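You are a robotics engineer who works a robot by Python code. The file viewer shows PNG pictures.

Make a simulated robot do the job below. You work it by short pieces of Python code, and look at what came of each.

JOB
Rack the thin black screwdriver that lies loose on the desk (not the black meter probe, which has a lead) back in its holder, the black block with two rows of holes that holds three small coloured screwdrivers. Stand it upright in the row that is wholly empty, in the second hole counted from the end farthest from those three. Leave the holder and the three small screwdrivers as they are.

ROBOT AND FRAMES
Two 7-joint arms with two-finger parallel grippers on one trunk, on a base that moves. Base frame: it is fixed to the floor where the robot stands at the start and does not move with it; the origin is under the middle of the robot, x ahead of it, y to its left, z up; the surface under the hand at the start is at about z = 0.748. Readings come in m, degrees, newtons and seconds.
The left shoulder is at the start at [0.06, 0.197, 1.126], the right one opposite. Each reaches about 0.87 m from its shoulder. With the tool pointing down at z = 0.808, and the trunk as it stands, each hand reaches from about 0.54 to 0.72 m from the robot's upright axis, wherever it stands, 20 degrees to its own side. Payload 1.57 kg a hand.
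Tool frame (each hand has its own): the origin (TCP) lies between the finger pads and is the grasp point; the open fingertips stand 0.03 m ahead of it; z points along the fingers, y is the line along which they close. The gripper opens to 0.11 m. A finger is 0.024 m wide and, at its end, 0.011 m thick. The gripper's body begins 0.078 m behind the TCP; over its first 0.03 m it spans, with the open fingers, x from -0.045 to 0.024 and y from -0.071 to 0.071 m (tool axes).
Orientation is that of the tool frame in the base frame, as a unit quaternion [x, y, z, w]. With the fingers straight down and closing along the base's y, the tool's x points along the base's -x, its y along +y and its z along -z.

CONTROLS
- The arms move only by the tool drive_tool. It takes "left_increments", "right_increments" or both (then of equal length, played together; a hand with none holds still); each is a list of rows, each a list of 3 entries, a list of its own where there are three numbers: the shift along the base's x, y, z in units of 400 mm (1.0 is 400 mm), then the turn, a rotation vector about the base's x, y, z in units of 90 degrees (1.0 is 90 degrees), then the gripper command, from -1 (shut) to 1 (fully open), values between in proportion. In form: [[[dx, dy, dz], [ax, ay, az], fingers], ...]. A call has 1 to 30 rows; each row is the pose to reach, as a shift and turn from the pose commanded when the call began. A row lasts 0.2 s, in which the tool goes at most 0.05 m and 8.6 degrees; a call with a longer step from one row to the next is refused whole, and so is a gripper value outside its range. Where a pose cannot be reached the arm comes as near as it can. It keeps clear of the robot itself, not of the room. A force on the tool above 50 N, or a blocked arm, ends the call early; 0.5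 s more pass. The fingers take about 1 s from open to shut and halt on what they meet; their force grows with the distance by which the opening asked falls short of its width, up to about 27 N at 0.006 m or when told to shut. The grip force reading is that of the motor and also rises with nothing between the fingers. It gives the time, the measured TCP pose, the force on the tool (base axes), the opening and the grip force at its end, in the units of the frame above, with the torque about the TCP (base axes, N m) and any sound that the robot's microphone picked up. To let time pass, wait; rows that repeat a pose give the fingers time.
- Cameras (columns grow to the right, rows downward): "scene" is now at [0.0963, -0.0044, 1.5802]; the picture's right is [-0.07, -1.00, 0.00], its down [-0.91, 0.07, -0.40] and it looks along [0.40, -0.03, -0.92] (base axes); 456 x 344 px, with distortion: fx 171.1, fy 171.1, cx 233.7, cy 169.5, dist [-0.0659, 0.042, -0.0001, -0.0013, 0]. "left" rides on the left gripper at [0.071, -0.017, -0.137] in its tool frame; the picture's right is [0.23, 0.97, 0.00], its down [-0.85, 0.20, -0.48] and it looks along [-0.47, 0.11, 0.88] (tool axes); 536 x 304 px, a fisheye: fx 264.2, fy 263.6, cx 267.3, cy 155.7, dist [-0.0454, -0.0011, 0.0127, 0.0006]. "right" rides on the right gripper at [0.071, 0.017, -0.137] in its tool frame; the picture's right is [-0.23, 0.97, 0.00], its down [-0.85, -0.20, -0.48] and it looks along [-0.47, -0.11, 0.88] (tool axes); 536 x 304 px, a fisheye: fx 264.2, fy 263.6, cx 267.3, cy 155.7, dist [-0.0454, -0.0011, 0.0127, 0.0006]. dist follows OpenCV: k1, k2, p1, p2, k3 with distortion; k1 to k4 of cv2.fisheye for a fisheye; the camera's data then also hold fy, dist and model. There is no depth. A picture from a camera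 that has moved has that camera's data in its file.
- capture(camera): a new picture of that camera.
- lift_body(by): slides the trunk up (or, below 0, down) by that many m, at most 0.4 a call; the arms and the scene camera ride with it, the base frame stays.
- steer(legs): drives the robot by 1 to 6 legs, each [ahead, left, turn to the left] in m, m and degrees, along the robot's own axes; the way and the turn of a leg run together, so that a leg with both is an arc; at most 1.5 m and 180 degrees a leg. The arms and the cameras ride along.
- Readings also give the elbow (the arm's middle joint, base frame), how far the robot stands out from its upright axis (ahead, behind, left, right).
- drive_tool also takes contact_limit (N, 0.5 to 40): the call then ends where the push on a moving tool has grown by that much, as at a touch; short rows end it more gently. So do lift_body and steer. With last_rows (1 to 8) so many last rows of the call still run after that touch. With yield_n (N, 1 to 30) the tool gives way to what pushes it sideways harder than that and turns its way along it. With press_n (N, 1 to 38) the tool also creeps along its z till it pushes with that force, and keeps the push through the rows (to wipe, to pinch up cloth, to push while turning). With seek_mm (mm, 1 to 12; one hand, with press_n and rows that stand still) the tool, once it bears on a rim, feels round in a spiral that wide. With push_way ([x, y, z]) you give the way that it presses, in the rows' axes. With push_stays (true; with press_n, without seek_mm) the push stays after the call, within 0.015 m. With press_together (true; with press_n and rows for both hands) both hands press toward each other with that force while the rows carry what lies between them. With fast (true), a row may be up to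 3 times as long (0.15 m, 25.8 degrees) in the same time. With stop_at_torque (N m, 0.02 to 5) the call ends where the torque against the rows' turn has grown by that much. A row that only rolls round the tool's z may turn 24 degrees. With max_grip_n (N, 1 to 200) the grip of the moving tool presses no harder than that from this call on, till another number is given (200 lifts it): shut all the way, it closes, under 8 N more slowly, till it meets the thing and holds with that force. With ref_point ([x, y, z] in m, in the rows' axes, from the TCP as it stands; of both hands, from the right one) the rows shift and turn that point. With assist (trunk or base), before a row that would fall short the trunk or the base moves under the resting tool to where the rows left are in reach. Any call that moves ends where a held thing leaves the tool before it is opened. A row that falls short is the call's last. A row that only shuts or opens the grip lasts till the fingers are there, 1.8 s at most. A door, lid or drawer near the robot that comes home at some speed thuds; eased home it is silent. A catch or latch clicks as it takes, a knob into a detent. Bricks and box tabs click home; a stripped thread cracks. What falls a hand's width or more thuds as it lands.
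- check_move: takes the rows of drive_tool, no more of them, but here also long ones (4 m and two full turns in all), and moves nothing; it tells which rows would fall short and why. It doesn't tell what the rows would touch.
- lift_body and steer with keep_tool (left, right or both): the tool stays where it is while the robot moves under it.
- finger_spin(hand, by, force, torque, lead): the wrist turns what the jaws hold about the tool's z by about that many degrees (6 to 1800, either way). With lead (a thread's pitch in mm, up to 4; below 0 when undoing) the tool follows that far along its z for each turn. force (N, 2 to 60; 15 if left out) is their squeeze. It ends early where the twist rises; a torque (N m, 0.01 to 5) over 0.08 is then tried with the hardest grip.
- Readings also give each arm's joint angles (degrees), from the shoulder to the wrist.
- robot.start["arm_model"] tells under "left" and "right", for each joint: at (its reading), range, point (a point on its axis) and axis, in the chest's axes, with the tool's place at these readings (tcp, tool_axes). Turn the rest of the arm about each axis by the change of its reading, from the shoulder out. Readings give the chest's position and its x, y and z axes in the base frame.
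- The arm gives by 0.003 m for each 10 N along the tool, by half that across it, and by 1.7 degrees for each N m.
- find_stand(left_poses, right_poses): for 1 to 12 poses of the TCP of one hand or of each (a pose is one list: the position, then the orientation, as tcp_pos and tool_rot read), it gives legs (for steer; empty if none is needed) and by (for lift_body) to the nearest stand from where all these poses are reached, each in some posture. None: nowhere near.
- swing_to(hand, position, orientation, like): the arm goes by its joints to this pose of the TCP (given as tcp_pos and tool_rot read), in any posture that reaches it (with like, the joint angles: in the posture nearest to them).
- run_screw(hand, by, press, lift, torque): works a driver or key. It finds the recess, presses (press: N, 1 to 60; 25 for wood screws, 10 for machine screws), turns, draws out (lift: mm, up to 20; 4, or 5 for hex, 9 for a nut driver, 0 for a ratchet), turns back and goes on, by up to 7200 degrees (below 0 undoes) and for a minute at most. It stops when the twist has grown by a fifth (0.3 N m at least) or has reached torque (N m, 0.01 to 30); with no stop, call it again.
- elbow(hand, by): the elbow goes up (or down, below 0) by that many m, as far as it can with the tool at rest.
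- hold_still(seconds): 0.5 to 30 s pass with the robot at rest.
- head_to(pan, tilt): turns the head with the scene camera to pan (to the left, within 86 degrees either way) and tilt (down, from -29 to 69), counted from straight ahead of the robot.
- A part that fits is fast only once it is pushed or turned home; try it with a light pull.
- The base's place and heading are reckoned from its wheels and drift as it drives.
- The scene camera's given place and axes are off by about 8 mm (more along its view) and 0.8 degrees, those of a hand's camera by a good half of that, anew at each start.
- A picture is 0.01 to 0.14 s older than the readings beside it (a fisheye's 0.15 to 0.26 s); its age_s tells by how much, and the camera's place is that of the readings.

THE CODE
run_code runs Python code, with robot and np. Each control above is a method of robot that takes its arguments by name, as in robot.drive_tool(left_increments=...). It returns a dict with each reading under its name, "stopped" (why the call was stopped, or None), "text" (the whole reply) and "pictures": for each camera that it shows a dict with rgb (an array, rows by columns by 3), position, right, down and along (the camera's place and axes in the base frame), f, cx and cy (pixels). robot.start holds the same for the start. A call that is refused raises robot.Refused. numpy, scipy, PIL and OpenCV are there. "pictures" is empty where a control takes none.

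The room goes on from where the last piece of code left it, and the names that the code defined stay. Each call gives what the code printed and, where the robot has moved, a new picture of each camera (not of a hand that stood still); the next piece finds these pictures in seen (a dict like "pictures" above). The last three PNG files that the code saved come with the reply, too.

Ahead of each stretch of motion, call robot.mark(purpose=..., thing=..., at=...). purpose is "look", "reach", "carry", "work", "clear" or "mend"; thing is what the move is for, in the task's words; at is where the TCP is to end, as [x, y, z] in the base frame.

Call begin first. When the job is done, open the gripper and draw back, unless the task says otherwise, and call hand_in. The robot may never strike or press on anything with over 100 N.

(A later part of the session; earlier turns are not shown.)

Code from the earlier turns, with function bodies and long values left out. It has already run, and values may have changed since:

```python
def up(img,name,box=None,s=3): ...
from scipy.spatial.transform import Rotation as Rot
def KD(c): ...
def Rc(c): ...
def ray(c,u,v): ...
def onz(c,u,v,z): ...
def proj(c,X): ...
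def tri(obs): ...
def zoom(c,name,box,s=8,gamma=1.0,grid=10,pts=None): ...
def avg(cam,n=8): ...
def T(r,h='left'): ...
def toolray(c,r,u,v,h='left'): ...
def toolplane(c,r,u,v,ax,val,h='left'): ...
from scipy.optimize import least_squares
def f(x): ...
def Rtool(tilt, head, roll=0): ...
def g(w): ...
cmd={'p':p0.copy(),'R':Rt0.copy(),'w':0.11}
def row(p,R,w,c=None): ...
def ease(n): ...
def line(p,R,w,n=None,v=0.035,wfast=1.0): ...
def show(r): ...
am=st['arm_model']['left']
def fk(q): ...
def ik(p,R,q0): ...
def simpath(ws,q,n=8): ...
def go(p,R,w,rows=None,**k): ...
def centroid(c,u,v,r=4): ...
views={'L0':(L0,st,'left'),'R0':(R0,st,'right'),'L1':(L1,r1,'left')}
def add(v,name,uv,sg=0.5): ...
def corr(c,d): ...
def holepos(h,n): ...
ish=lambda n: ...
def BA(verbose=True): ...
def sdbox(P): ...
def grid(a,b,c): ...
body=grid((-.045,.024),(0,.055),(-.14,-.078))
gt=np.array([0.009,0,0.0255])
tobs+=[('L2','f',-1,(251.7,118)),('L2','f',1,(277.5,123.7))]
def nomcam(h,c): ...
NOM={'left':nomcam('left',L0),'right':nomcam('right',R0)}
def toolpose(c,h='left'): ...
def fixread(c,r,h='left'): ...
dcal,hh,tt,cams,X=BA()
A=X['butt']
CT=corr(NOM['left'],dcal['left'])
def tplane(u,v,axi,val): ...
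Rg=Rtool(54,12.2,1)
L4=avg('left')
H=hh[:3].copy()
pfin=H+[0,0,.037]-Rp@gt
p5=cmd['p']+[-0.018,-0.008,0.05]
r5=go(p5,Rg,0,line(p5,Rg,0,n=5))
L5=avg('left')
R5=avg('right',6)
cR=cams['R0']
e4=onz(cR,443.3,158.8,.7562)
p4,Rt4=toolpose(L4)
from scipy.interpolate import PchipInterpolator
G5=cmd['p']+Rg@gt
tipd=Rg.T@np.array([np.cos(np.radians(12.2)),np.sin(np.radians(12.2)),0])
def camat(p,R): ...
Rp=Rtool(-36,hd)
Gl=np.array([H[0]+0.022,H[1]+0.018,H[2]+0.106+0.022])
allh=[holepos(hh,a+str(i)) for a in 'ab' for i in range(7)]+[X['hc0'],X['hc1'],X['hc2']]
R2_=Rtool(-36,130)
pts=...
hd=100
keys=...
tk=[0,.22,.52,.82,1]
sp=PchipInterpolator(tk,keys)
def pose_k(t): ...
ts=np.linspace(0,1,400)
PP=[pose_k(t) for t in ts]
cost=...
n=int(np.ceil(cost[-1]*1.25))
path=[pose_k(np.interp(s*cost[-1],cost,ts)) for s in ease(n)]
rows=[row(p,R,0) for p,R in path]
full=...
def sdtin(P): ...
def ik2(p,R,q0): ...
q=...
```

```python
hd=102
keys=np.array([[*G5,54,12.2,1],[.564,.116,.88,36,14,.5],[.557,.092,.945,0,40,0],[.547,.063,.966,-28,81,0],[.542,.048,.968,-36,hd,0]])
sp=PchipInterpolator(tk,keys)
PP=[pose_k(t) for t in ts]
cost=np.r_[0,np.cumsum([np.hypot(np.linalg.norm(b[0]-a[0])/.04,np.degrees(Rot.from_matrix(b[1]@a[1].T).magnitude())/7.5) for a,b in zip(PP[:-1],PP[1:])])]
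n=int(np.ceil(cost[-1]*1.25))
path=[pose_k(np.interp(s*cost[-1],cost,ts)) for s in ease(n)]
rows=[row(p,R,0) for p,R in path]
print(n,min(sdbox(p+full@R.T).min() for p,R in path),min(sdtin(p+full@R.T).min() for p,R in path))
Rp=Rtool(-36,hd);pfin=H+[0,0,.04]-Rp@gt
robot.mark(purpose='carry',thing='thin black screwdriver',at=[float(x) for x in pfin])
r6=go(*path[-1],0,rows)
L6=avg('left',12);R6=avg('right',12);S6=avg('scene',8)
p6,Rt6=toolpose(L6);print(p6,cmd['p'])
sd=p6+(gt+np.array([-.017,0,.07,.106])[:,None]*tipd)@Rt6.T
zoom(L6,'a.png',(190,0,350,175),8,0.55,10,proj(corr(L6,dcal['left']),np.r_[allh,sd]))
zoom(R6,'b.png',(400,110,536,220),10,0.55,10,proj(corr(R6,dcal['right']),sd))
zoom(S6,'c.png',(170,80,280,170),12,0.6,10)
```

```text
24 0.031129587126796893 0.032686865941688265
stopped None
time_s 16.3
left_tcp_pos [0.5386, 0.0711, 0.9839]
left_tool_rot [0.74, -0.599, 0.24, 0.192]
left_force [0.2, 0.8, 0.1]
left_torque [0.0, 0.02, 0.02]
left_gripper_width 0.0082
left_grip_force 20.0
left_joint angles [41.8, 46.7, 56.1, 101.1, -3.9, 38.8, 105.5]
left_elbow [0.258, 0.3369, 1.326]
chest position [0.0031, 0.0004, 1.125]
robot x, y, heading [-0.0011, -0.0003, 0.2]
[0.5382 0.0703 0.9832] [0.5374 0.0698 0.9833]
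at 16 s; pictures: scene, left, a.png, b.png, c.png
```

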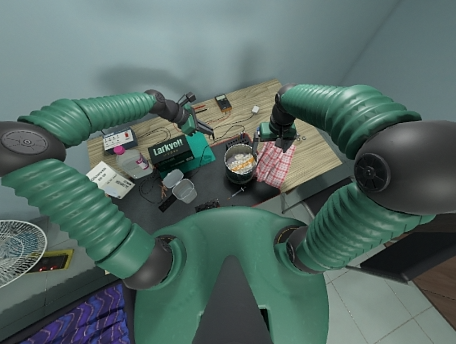

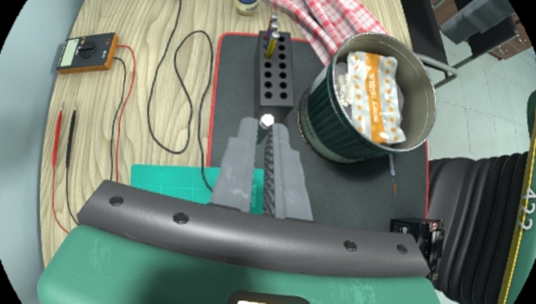

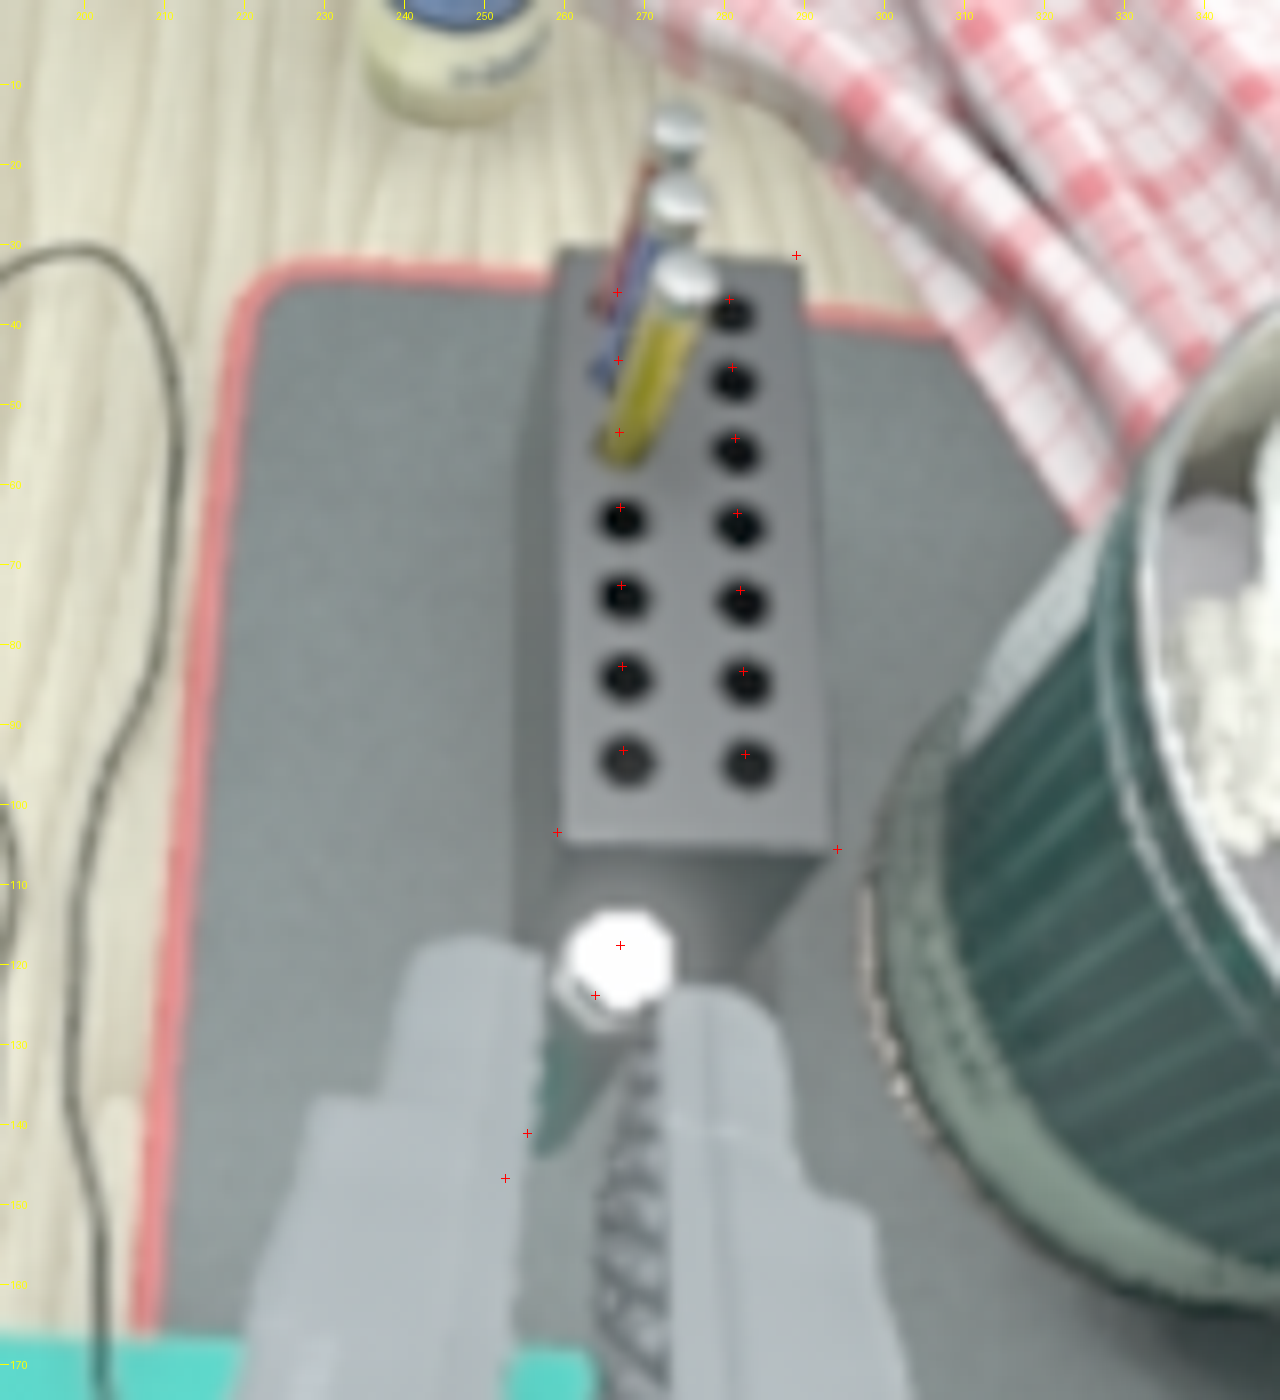

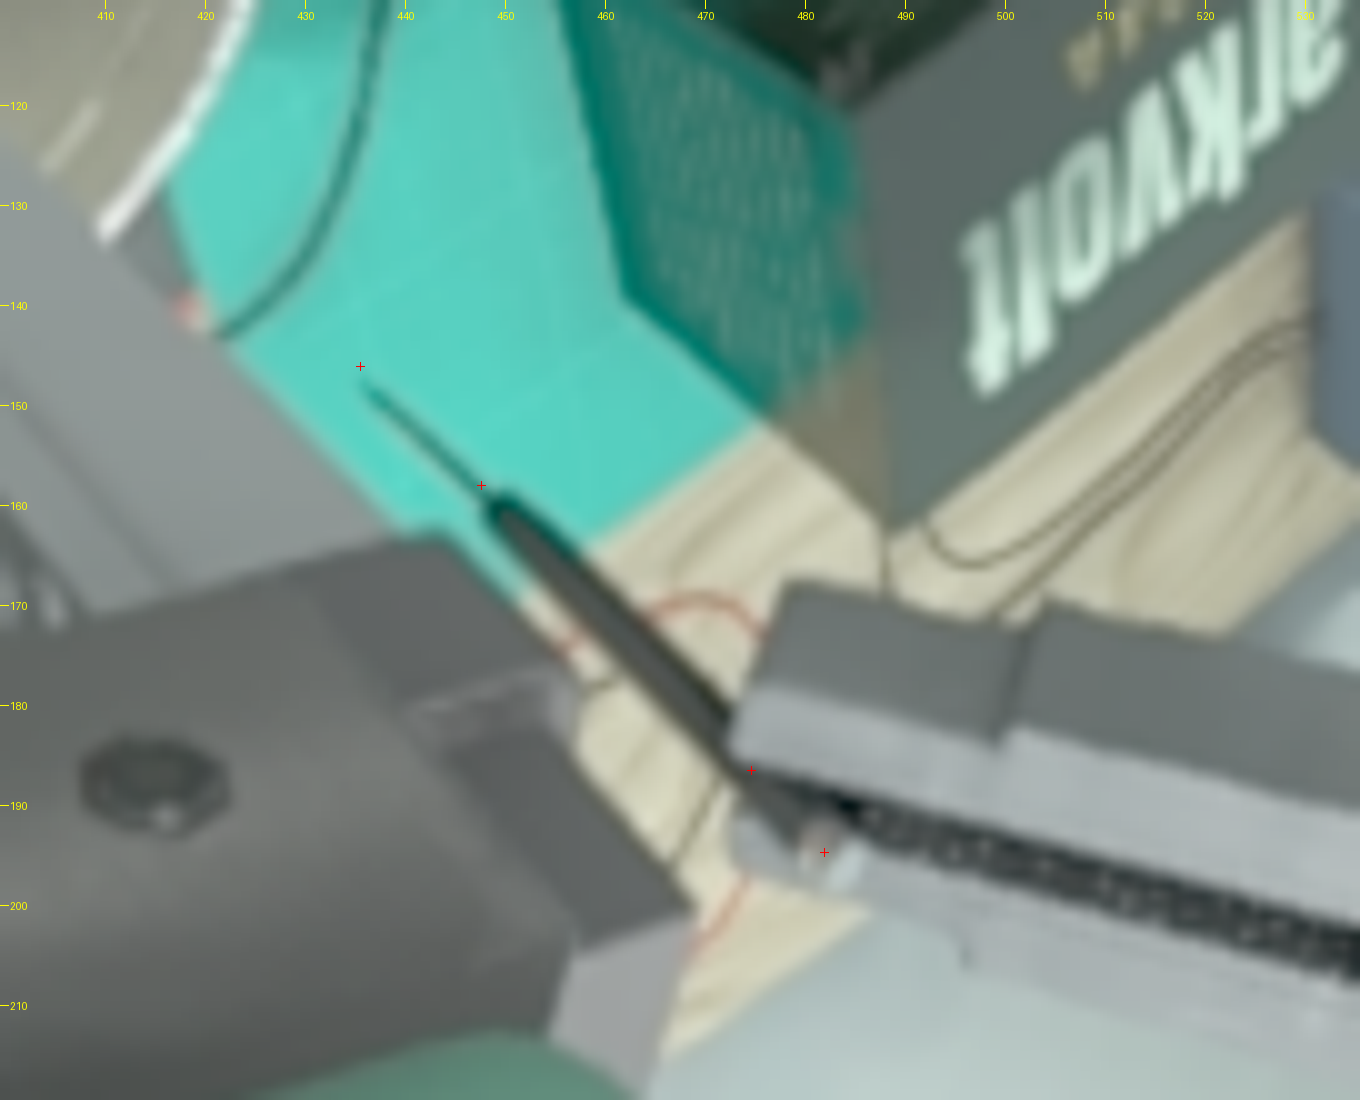

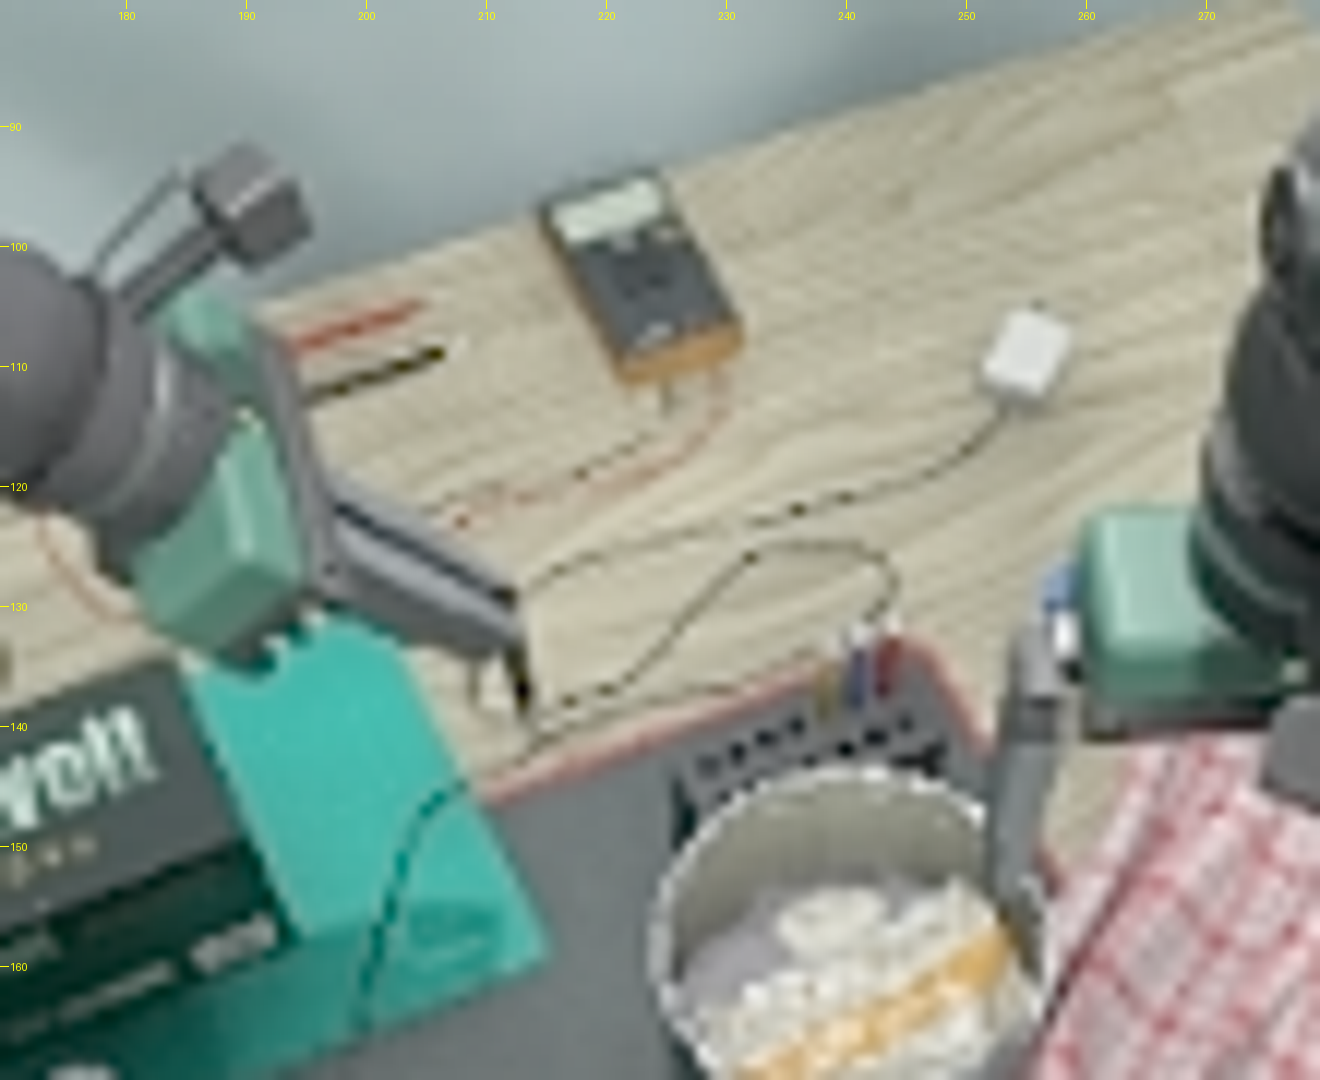

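```python
views['L6']=(L6,fixread(L6,r6),'left')
for n,p in dict(a0=(281,38.7),a1=(281.2,47.3),a2=(281.6,56),a3=(282,65.3),a4=(282.4,75),a5=(282.8,84.8),a6=(283,95.2),b3=(267.3,64.5),b4=(267.5,74),b5=(267.7,84.2),b6=(267.9,94.6)).items():
    q=centroid(L6,*p,4)
    if np.hypot(q[0]-p[0],q[1]-p[1])>.6: q=p
    add('L6',n,q,.25)
add('L6','hc0',(289.5,32.5),.7);add('L6','hc1',(293.5,105.7),.7);add('L6','hc2',(259.5,104.7),.7)
add('L6','yel',(275.4,34.3),.7);add('L1','yel',(40.5,141),1);add('L0','yel',(73,118.5),1)
tobs+=[('L6','f',-1,(257.3,119)),('L6','f',1,(272,122.5))]
dcal,hh,tt,cams,X=BA()
CT=corr(NOM['left'],dcal['left'])
zoom(L6,'a.png',(245,105,290,155),24,0.55,5)
zoom(R6,'b.png',(428,140,492,204),18,0.55,5)
zoom(L6,'c.png',(255,55,300,110),20,0.7,5)
```

```text
rms 0.5828152702646299 [(('L1', 'f', -1), array([2.3, 1.9])), (('L2', 'f', 1), array([-3., -1.])), (('L6', 'f', -1), array([1.9, 1. ])), (('L6', 'f', 1), array([-2.1, -0.3]))]
{'left': array([ 0.0062, -0.0012, -0.0053, -0.0014, -0.0063,  0.0007]), 'right': array([-0.0018,  0.0019, -0.0027, -0.0101, -0.0048, -0.008 ])}
holder [ 0.5403 -0.0444  0.8362  1.9823  0.0141  0.0191] 113.57806506755065 sd [0.0004 0.0005 0.0007 0.0033 0.0001 0.0002]
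tool [ 0.0123  0.0251  0.0232  0.0464 -0.088   0.0233  0.0254 -0.0882  0.0231
  0.0551 -0.08  ]
hc1 [ 0.5172 -0.0247  0.8344]
hc2 [ 0.5563 -0.0078  0.835 ]
hb2 [ 0.5575 -0.009   0.7484]
boxtop [0.5225 0.1659 0.8525]
boxbase [0.5237 0.1649 0.7506]
boxtop2 [0.4524 0.3459 0.852 ]
text [0.5145 0.096  0.7516]
mat2 [0.3997 0.3273 0.7523]
handle_end [0.6505 0.1389 0.7552]
tip [0.6867 0.1431 0.7538]
boxtop3 [0.6164 0.2021 0.8509]
hc0 [ 0.5617 -0.1264  0.8331]
bc1 [0.5225 0.174  0.7615]
bc2 [0.5095 0.2073 0.761 ]
bc3 [0.5091 0.2073 0.7837]
bc4 [0.5224 0.1738 0.7843]
bolt [0.4643 0.3186 0.7801]
m1 [ 0.8447 -0.0549  0.7759]
m2 [0.9283 0.0457 0.7764]
butt [0.5643 0.1285 0.7553]
yel [ 0.5718 -0.0751  0.8919]
at 16 s; pictures: a.png, b.png, c.png
```

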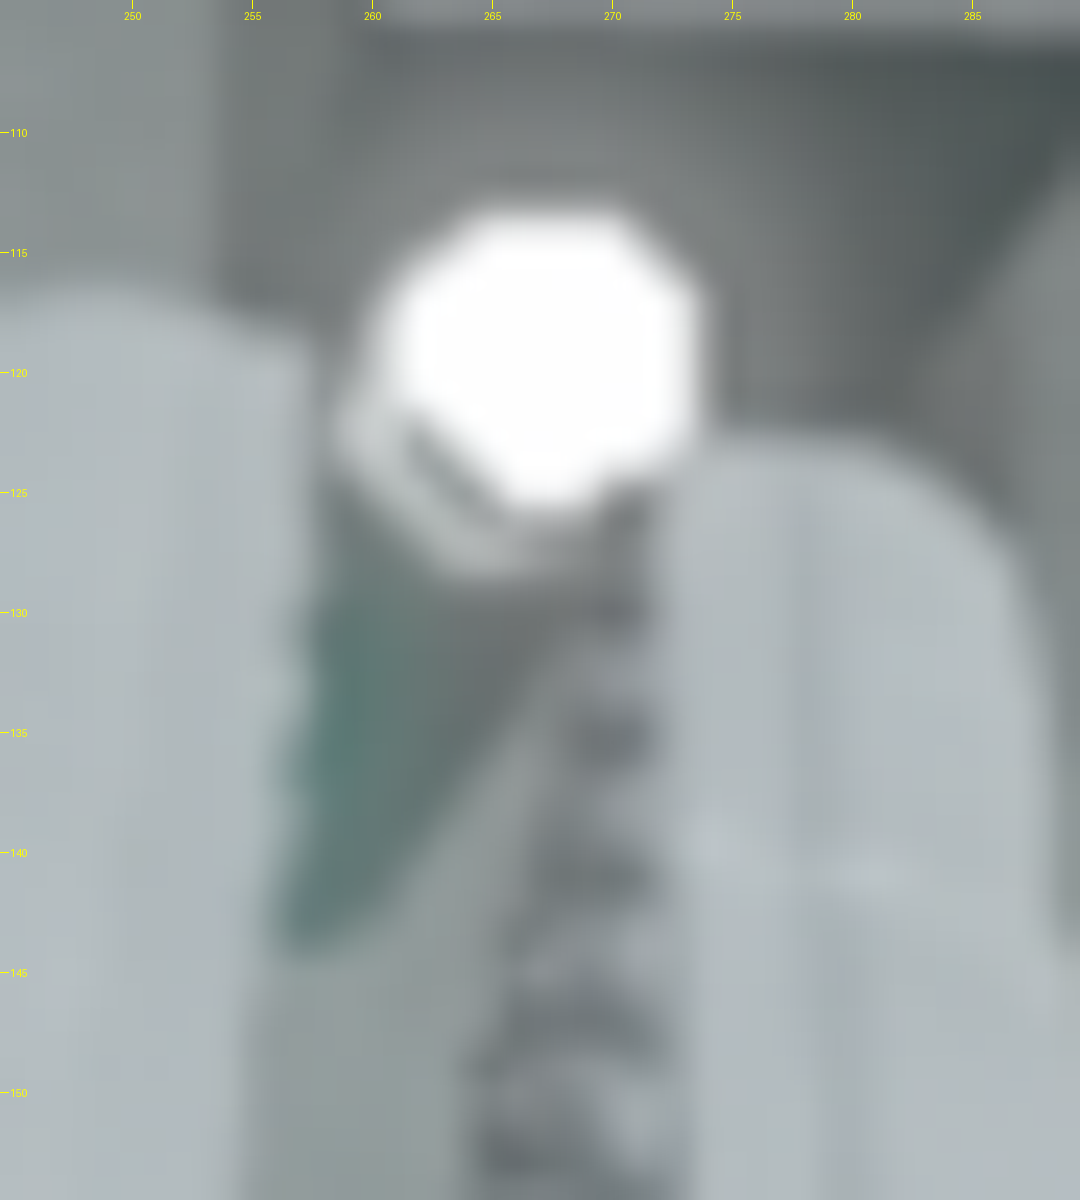

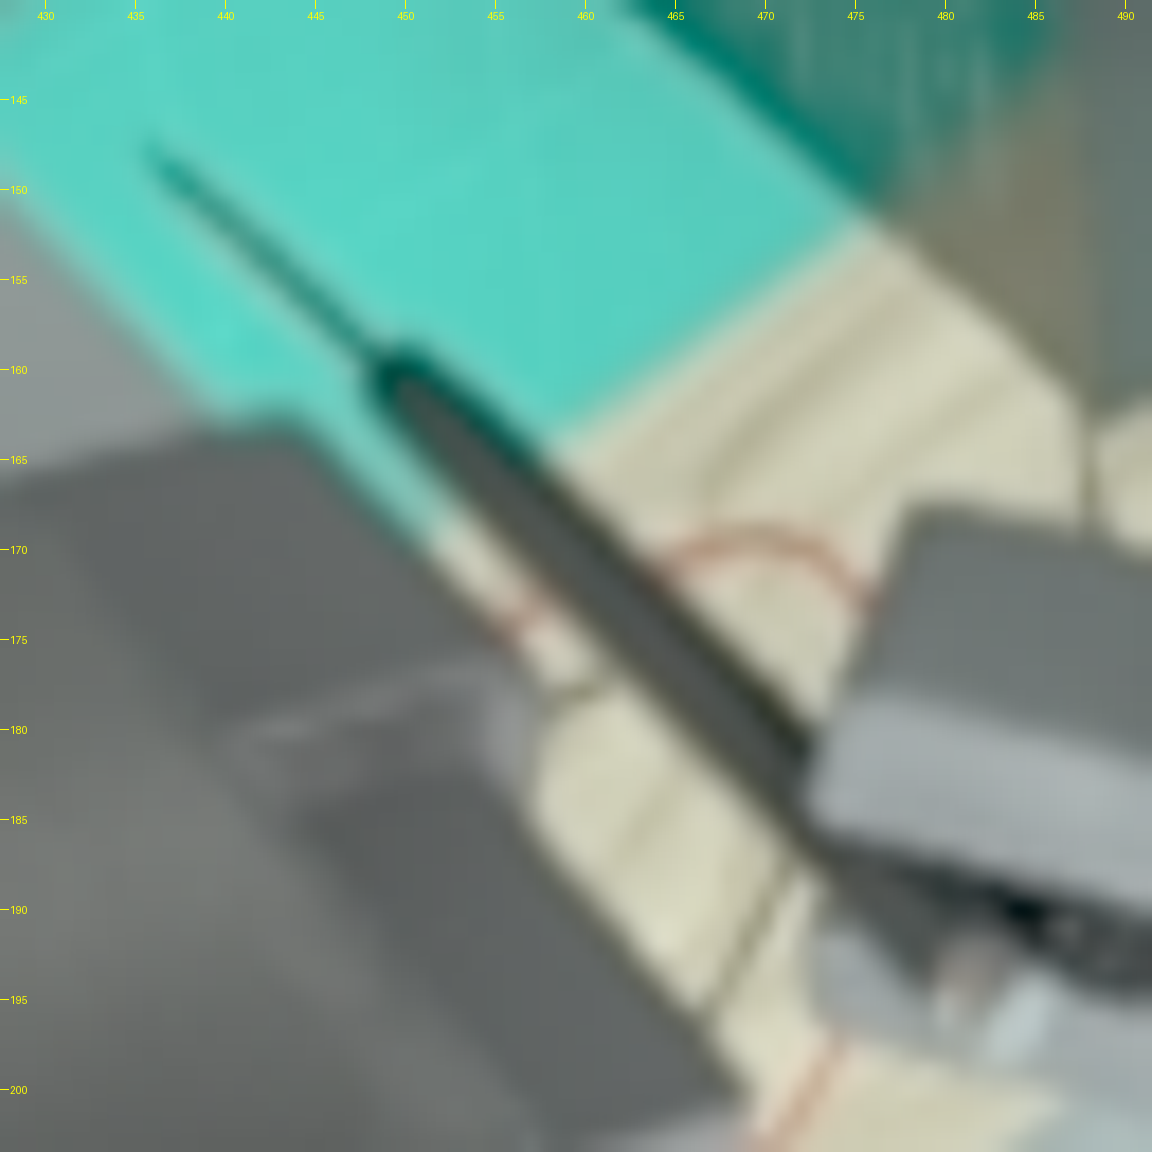

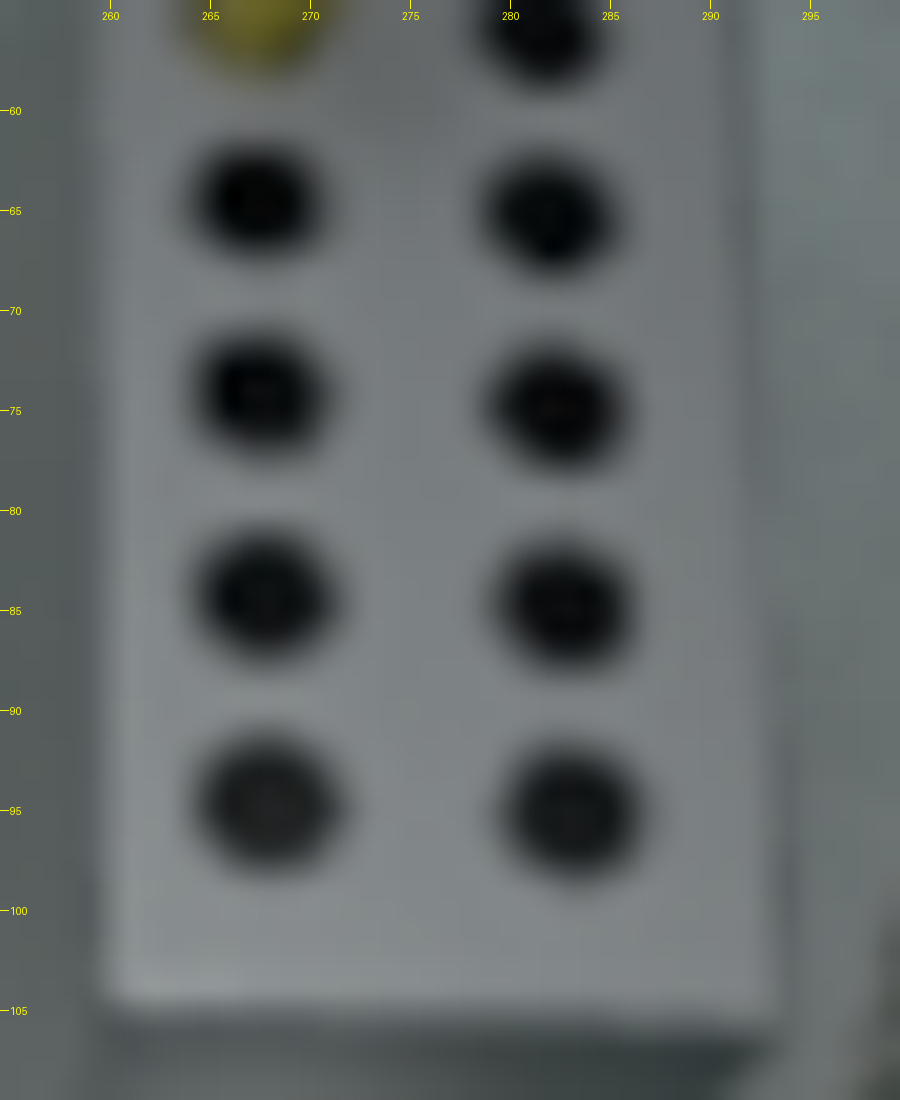

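```python
c6=cams['L6'];cR=cams['R0']
print(corr(R6,dcal['right'])['position'],cR['position'])
for cc in (cR,corr(R6,dcal['right'])):
    b_,e1_=tri([(c6,267.2,119.3),(cc,483.8,196.5)]);h_,e2_=tri([(c6,257,140.4),(cc,448.8,159.6)])
    d_=(h_-b_)/np.linalg.norm(h_-b_)
    print(b_,e1_,h_,e2_,np.linalg.norm(h_-b_),d_,'tool',Rt6.T@(b_-p6),Rt6.T@(h_-p6),'tip px',proj(cc,h_+d_*.036))
# using known distances along the tool only
def at_s(u,v,s):
    o,d=ray(CT,u,v);return o+d*(s-(o-gt)@tipd)/(d@tipd)
bt=at_s(267.2,119.3,-.018);ht=at_s(257,140.4,.068)
dt=(ht-bt)/np.linalg.norm(ht-bt);print(bt,ht,dt,tipd,Rt6@dt,Rp@dt)
```

```text
[ 0.3416 -0.1599  1.1594] [ 0.3415 -0.16    1.1592]
[0.5425 0.0495 0.9881] [4.626434446113948e-05, 4.6264344461265084e-05] [0.542  0.0475 0.9023] [0.00027750312213718694, 0.0002775031221371941] 0.08576206045881542 [-0.0048 -0.0238 -0.9997] tool [0.02   0.0002 0.0085] [-0.0288  0.0014  0.079 ] tip px [[436.0458 147.6196]]
[0.5424 0.0496 0.9881] [0.00011098417128270988, 0.00011098417128275186] [0.542  0.0475 0.9023] [0.00038240966635094394, 0.00038240966635106726] 0.08578007454796623 [-0.0052 -0.0235 -0.9997] tool [0.0199 0.0002 0.0085] [-0.0289  0.0015  0.079 ] tip px [[436.0111 147.6936]]
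[0.0194 0.0003 0.0108] [-0.0295  0.0014  0.0816] [-0.5686  0.0127  0.8225] [-0.5878  0.      0.809 ] [-0.0027 -0.0235 -0.9997] [-0.0076 -0.0256 -0.9996]
at 16 s; pictures: none, as the robot has not moved
```

```python
H=hh[:3].copy()
ht=np.array([-.029,.0014,.0795]);dt=np.array([-.5686,.0135,.8225]);dt/=np.linalg.norm(dt)
dw=np.array([-.004,-.0237,-1.]);dw/=np.linalg.norm(dw)
dR=Rot.from_rotvec(np.cross(dw,[0,0,-1.])).as_matrix()
Rv=dR@cmd['R']
hw=np.array([.542,.0475,.9023])   # handle end now
hgoal=H+[0,0,.037+.008]
p7=cmd['p']+(hgoal-hw)+cmd['R']@ht-Rv@ht
n=8;ss=ease(n);rv=Rot.from_matrix(dR).as_rotvec()
rows=[]
for s in ss:
    p=cmd['p']+(p7-cmd['p'])*[s,s,s**2.5];rows.append(row(p,Rot.from_rotvec(rv*s).as_matrix()@cmd['R'],0))
print(p7,sdtin(p7-[0,0,.075]+full@Rv.T).min())
robot.mark(purpose='carry',thing='thin black screwdriver',at=[float(x) for x in p7-[0,0,.075]])
r7=go(p7,Rv,0,rows)
L7=avg('left',12);S7=avg('scene',8)
c7=corr(L7,dcal['left']);p7m,Rt7=toolpose(L7);print(p7m,p7m+Rt7@ht,Rt7@dt)
allh=[holepos(hh,a+str(i)) for a in 'ab' for i in range(7)]+[X['hc0'],X['hc1'],X['hc2'],X['yel']]
zoom(L7,'a.png',(205,55,315,185),10,0.55,10,proj(c7,allh))
zoom(S7,'c.png',(190,90,280,170),12,0.6,10)
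```

```text
[ 0.5353 -0.0241  0.9627] 0.017576214705347357
stopped None
time_s 18.5
left_tcp_pos [0.5366, -0.0224, 0.9618]
left_tool_rot [0.74, -0.602, 0.237, 0.184]
left_force [0.1, -0.1, -0.3]
left_torque [0.02, -0.02, -0.03]
left_gripper_width 0.0082
left_grip_force 20.3
left_joint angles [25.3, 46.6, 50.0, 100.2, -3.7, 30.5, 114.1]
left_elbow [0.2887, 0.2736, 1.3229]
chest position [0.0032, -0.0, 1.125]
robot x, y, heading [-0.0011, -0.0003, 0.2]
[ 0.5359 -0.0234  0.964 ] [ 0.5401 -0.0445  0.8822] [-0.0001 -0.0024 -1.    ]
at 18 s; pictures: scene, left, a.png, c.png
```

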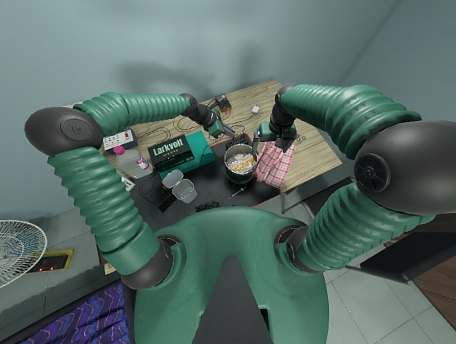

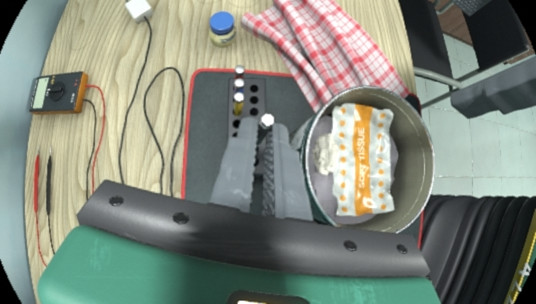

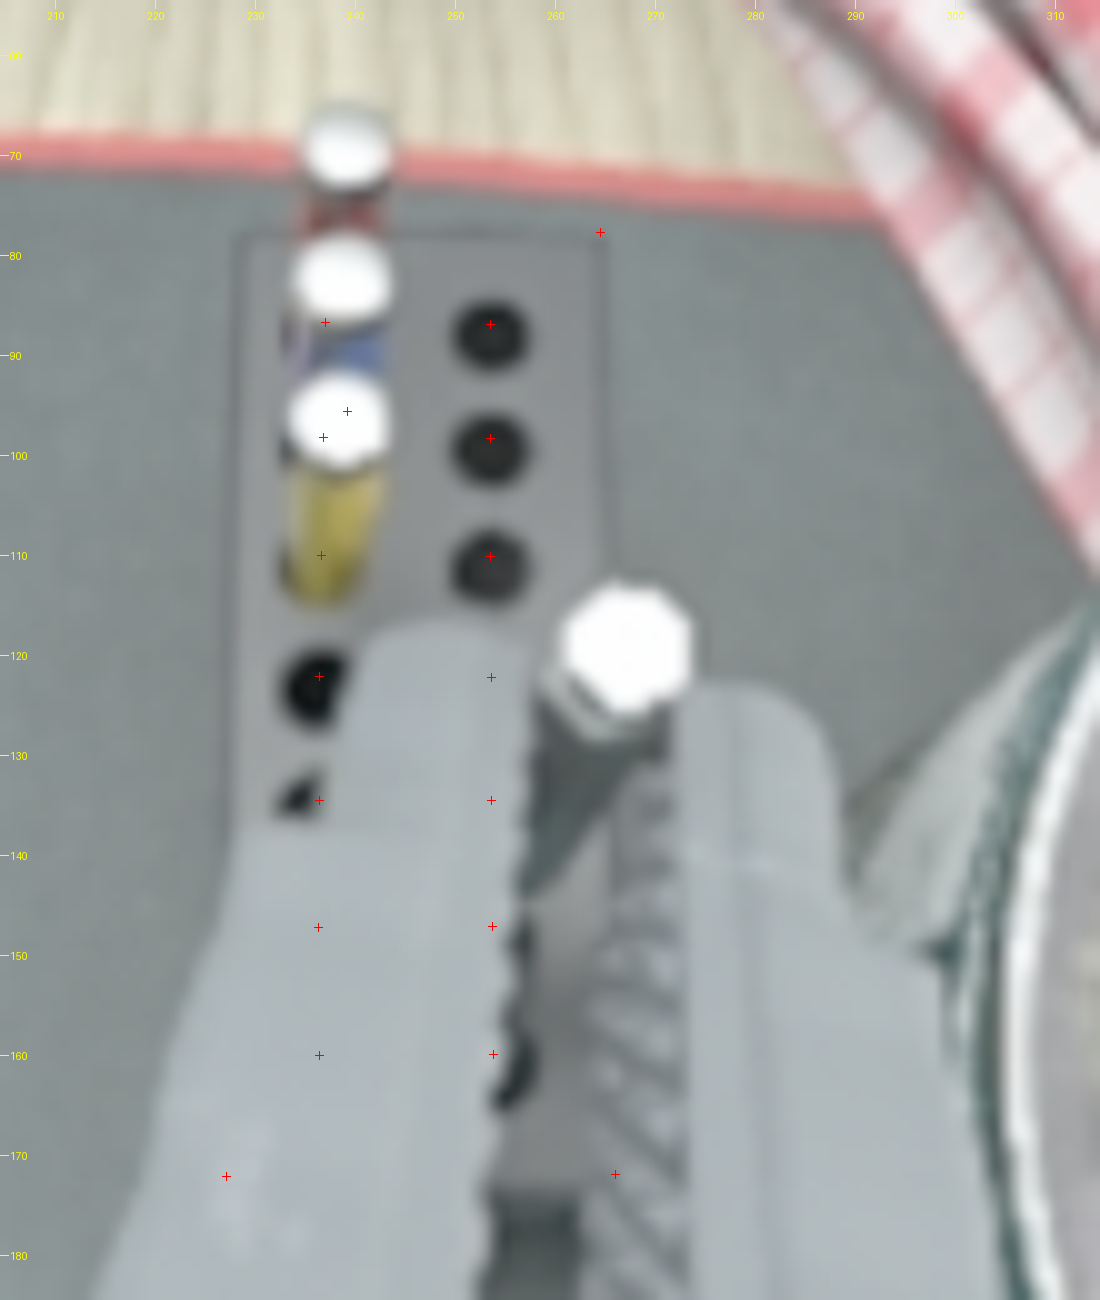

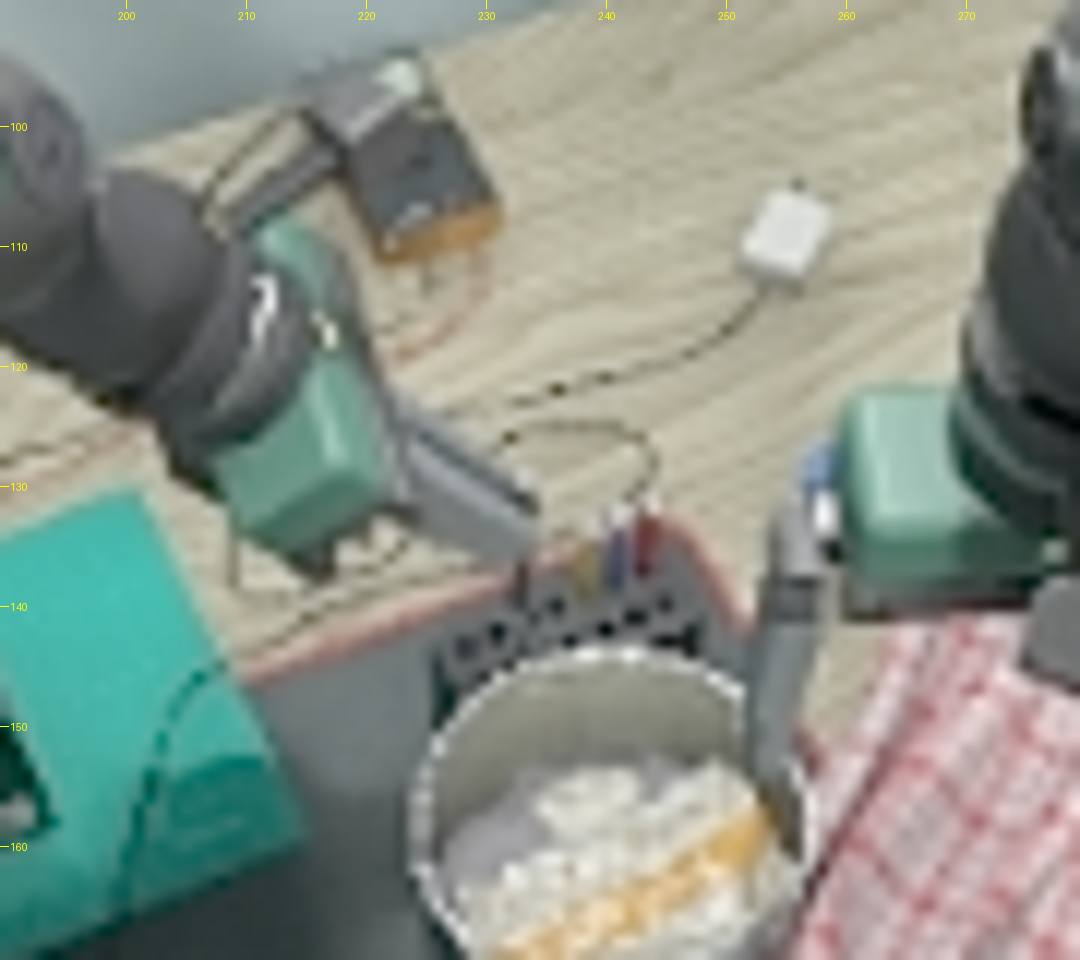

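```python
def holeoff(L,pts):
    c=corr(L,dcal['left']);p,R=toolpose(L)
    ds=np.array([onz(c,*uv,hh[2])-holepos(hh,n) for n,uv in pts.items()]);print(ds*1000)
    Hh=hh[:3]+ds.mean(0)
    h=p+R@ht;d=R@dt;a=h+d*(hh[2]-h[2])/d[2]
    print('hole-axis mm',(Hh-a)*1000,'hole-handle end',(Hh-h)*1000);return Hh-h
e=holeoff(L7,{n:centroid(L7,*p,4) for n,p in dict(a0=(253.5,88),a1=(253.5,99.5),a2=(253.5,111.3)).items()})
p8=cmd['p']+[e[0],e[1],-0.038]
pts=[cmd['p']+[e[0]*min(1,(i+1)/2),e[1]*min(1,(i+1)/2),-z] for i,z in enumerate([.002,.005,.008,.011,.015,.02,.025,.03,.035,.038])]
robot.mark(purpose='carry',thing='thin black screwdriver',at=[float(x) for x in cmd['p']+[e[0],e[1],-.075]])
r8=go(p8,Rv,0,[row(p,Rv,0) for p in pts],contact_limit=2.0)
L8=avg('left',12)
c8=corr(L8,dcal['left']);pm,Rm=toolpose(L8);print(pm,pm+Rm@ht,Rm@dt)
zoom(L8,'a.png',(205,45,315,185),10,0.55,10,proj(c8,allh))
zoom(L8,'b.png',(240,105,290,165),20,0.55,5)
```

```text
[[-0.6538  1.3463 -0.    ]
 [-0.6103  1.3292  0.    ]
 [-0.4782  1.4188  0.    ]]
hole-axis mm [-0.3326  1.5728  0.    ] hole-handle end [ -0.3391   1.463  -46.006 ]
stopped None
time_s 20.9
left_tcp_pos [0.5361, -0.0207, 0.9255]
left_tool_rot [0.74, -0.602, 0.237, 0.184]
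left_force [0.7, 0.2, 0.4]
left_torque [0.0, 0.0, 0.0]
left_gripper_width 0.0082
left_grip_force 20.2
left_joint angles [24.2, 51.3, 47.9, 100.7, -6.1, 26.2, 113.2]
left_elbow [0.307, 0.2784, 1.3038]
chest position [0.0035, 0.0005, 1.1252]
robot x, y, heading [-0.0011, -0.0003, 0.2]
[ 0.5365 -0.023   0.9261] [ 0.5406 -0.0443  0.8443] [-0.0008 -0.0049 -1.    ]
at 21 s; pictures: scene, left, a.png, b.png
```

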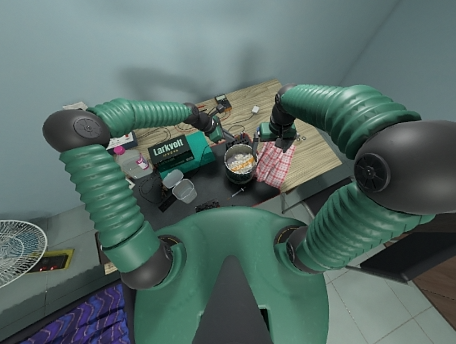

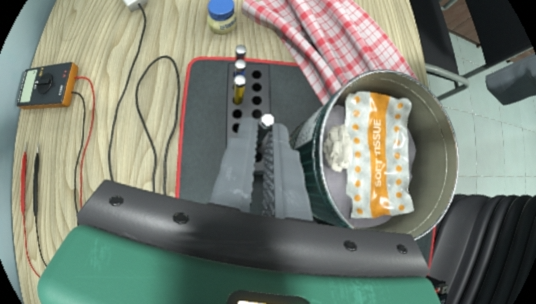

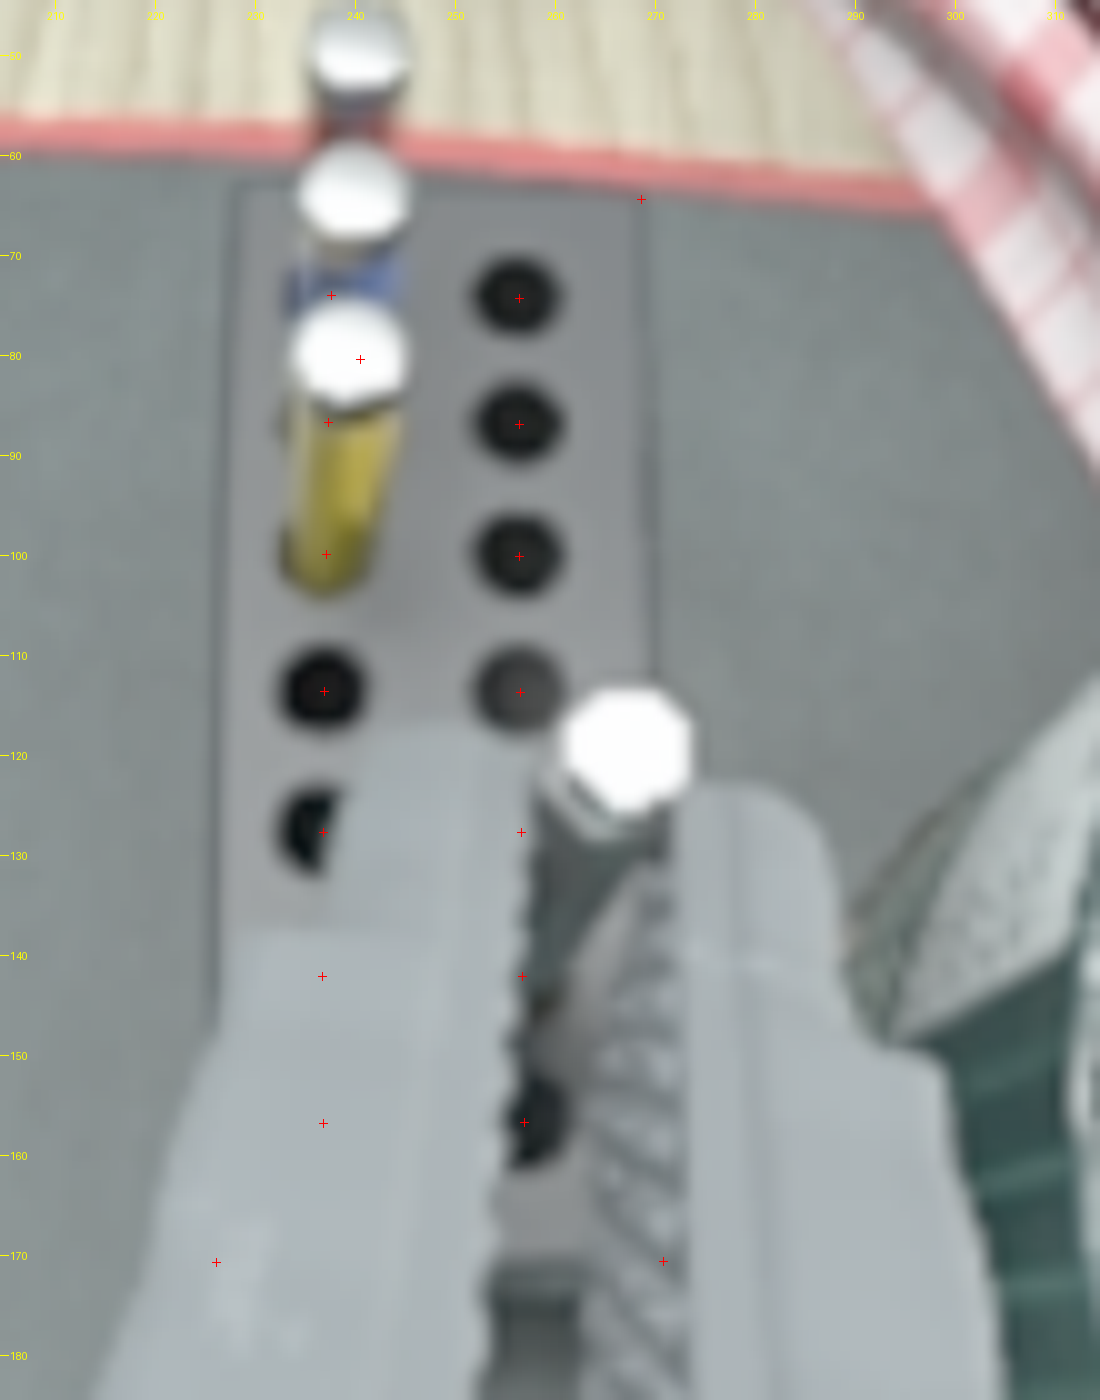

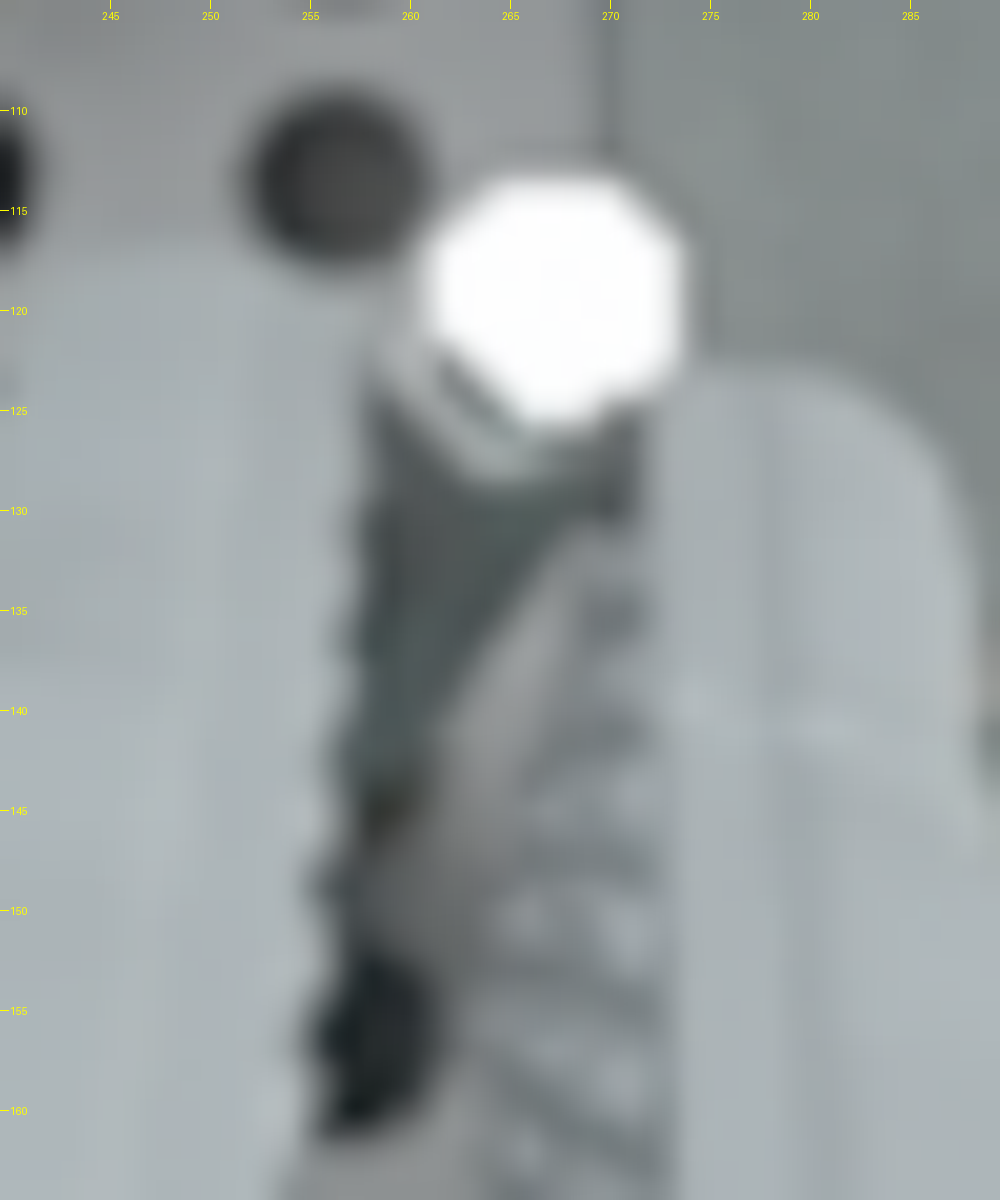

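```python
e=holeoff(L8,{n:centroid(L8,*p,5) for n,p in dict(a0=(256,74),a1=(256.3,86.7),a2=(256.3,100),b3=(236.7,113.4)).items()})
zs=[.002,.004,.006,.0075,.009,.0105,.012,.014,.017,.021,.025,.029,.032,.034,.0355,.037,.0385,.04,.0415,.043,.0445,.046,.0475,.049]
pts=[cmd['p']+[e[0],e[1],-z] for z in zs]
robot.mark(purpose='carry',thing='thin black screwdriver',at=[float(x) for x in cmd['p']+[e[0],e[1],-.038]])
pstart=cmd['p'].copy()
r9=go(pts[-1],Rv,0,[row(p,Rv,0) for p in pts],contact_limit=2.5)
L9=avg('left',12)
c9=corr(L9,dcal['left']);pm,Rm=toolpose(L9);print(pm,pm+Rm@ht,Rm@dt)
zoom(L9,'a.png',(205,15,325,190),8,0.55,10,proj(c9,allh))
zoom(L9,'b.png',(240,105,290,165),20,0.55,5)
```

```text
[[ 0.3007 -0.0599  0.    ]
 [ 0.1979 -0.0486  0.    ]
 [ 0.213  -0.0255  0.    ]
 [ 0.2057 -0.137   0.    ]]
hole-axis mm [-0.0648 -0.1435  0.    ] hole-handle end [-0.0709 -0.1832 -8.1208]
stopped stopped in row 6 (left hand): the force on the tool changed by as much as was asked; the commanded pose now lies on the row's line, as far along as the tool got
time_s 22.6
left_tcp_pos [0.5358, -0.0222, 0.917]
left_tool_rot [0.74, -0.602, 0.237, 0.184]
left_force [-0.5, -0.3, -0.4]
left_torque [0.05, -0.01, -0.01]
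left_gripper_width 0.0082
left_grip_force 19.8
left_joint angles [23.7, 52.0, 47.4, 100.7, -6.1, 25.5, 112.8]
left_elbow [0.3063, 0.2787, 1.2965]
chest position [0.0034, 0.0004, 1.125]
robot x, y, heading [-0.0011, -0.0003, 0.2]
[ 0.5367 -0.0208  0.9198] [ 0.5408 -0.0421  0.838 ] [-0.0009 -0.0041 -1.    ]
at 23 s; pictures: scene, left, a.png, b.png
```

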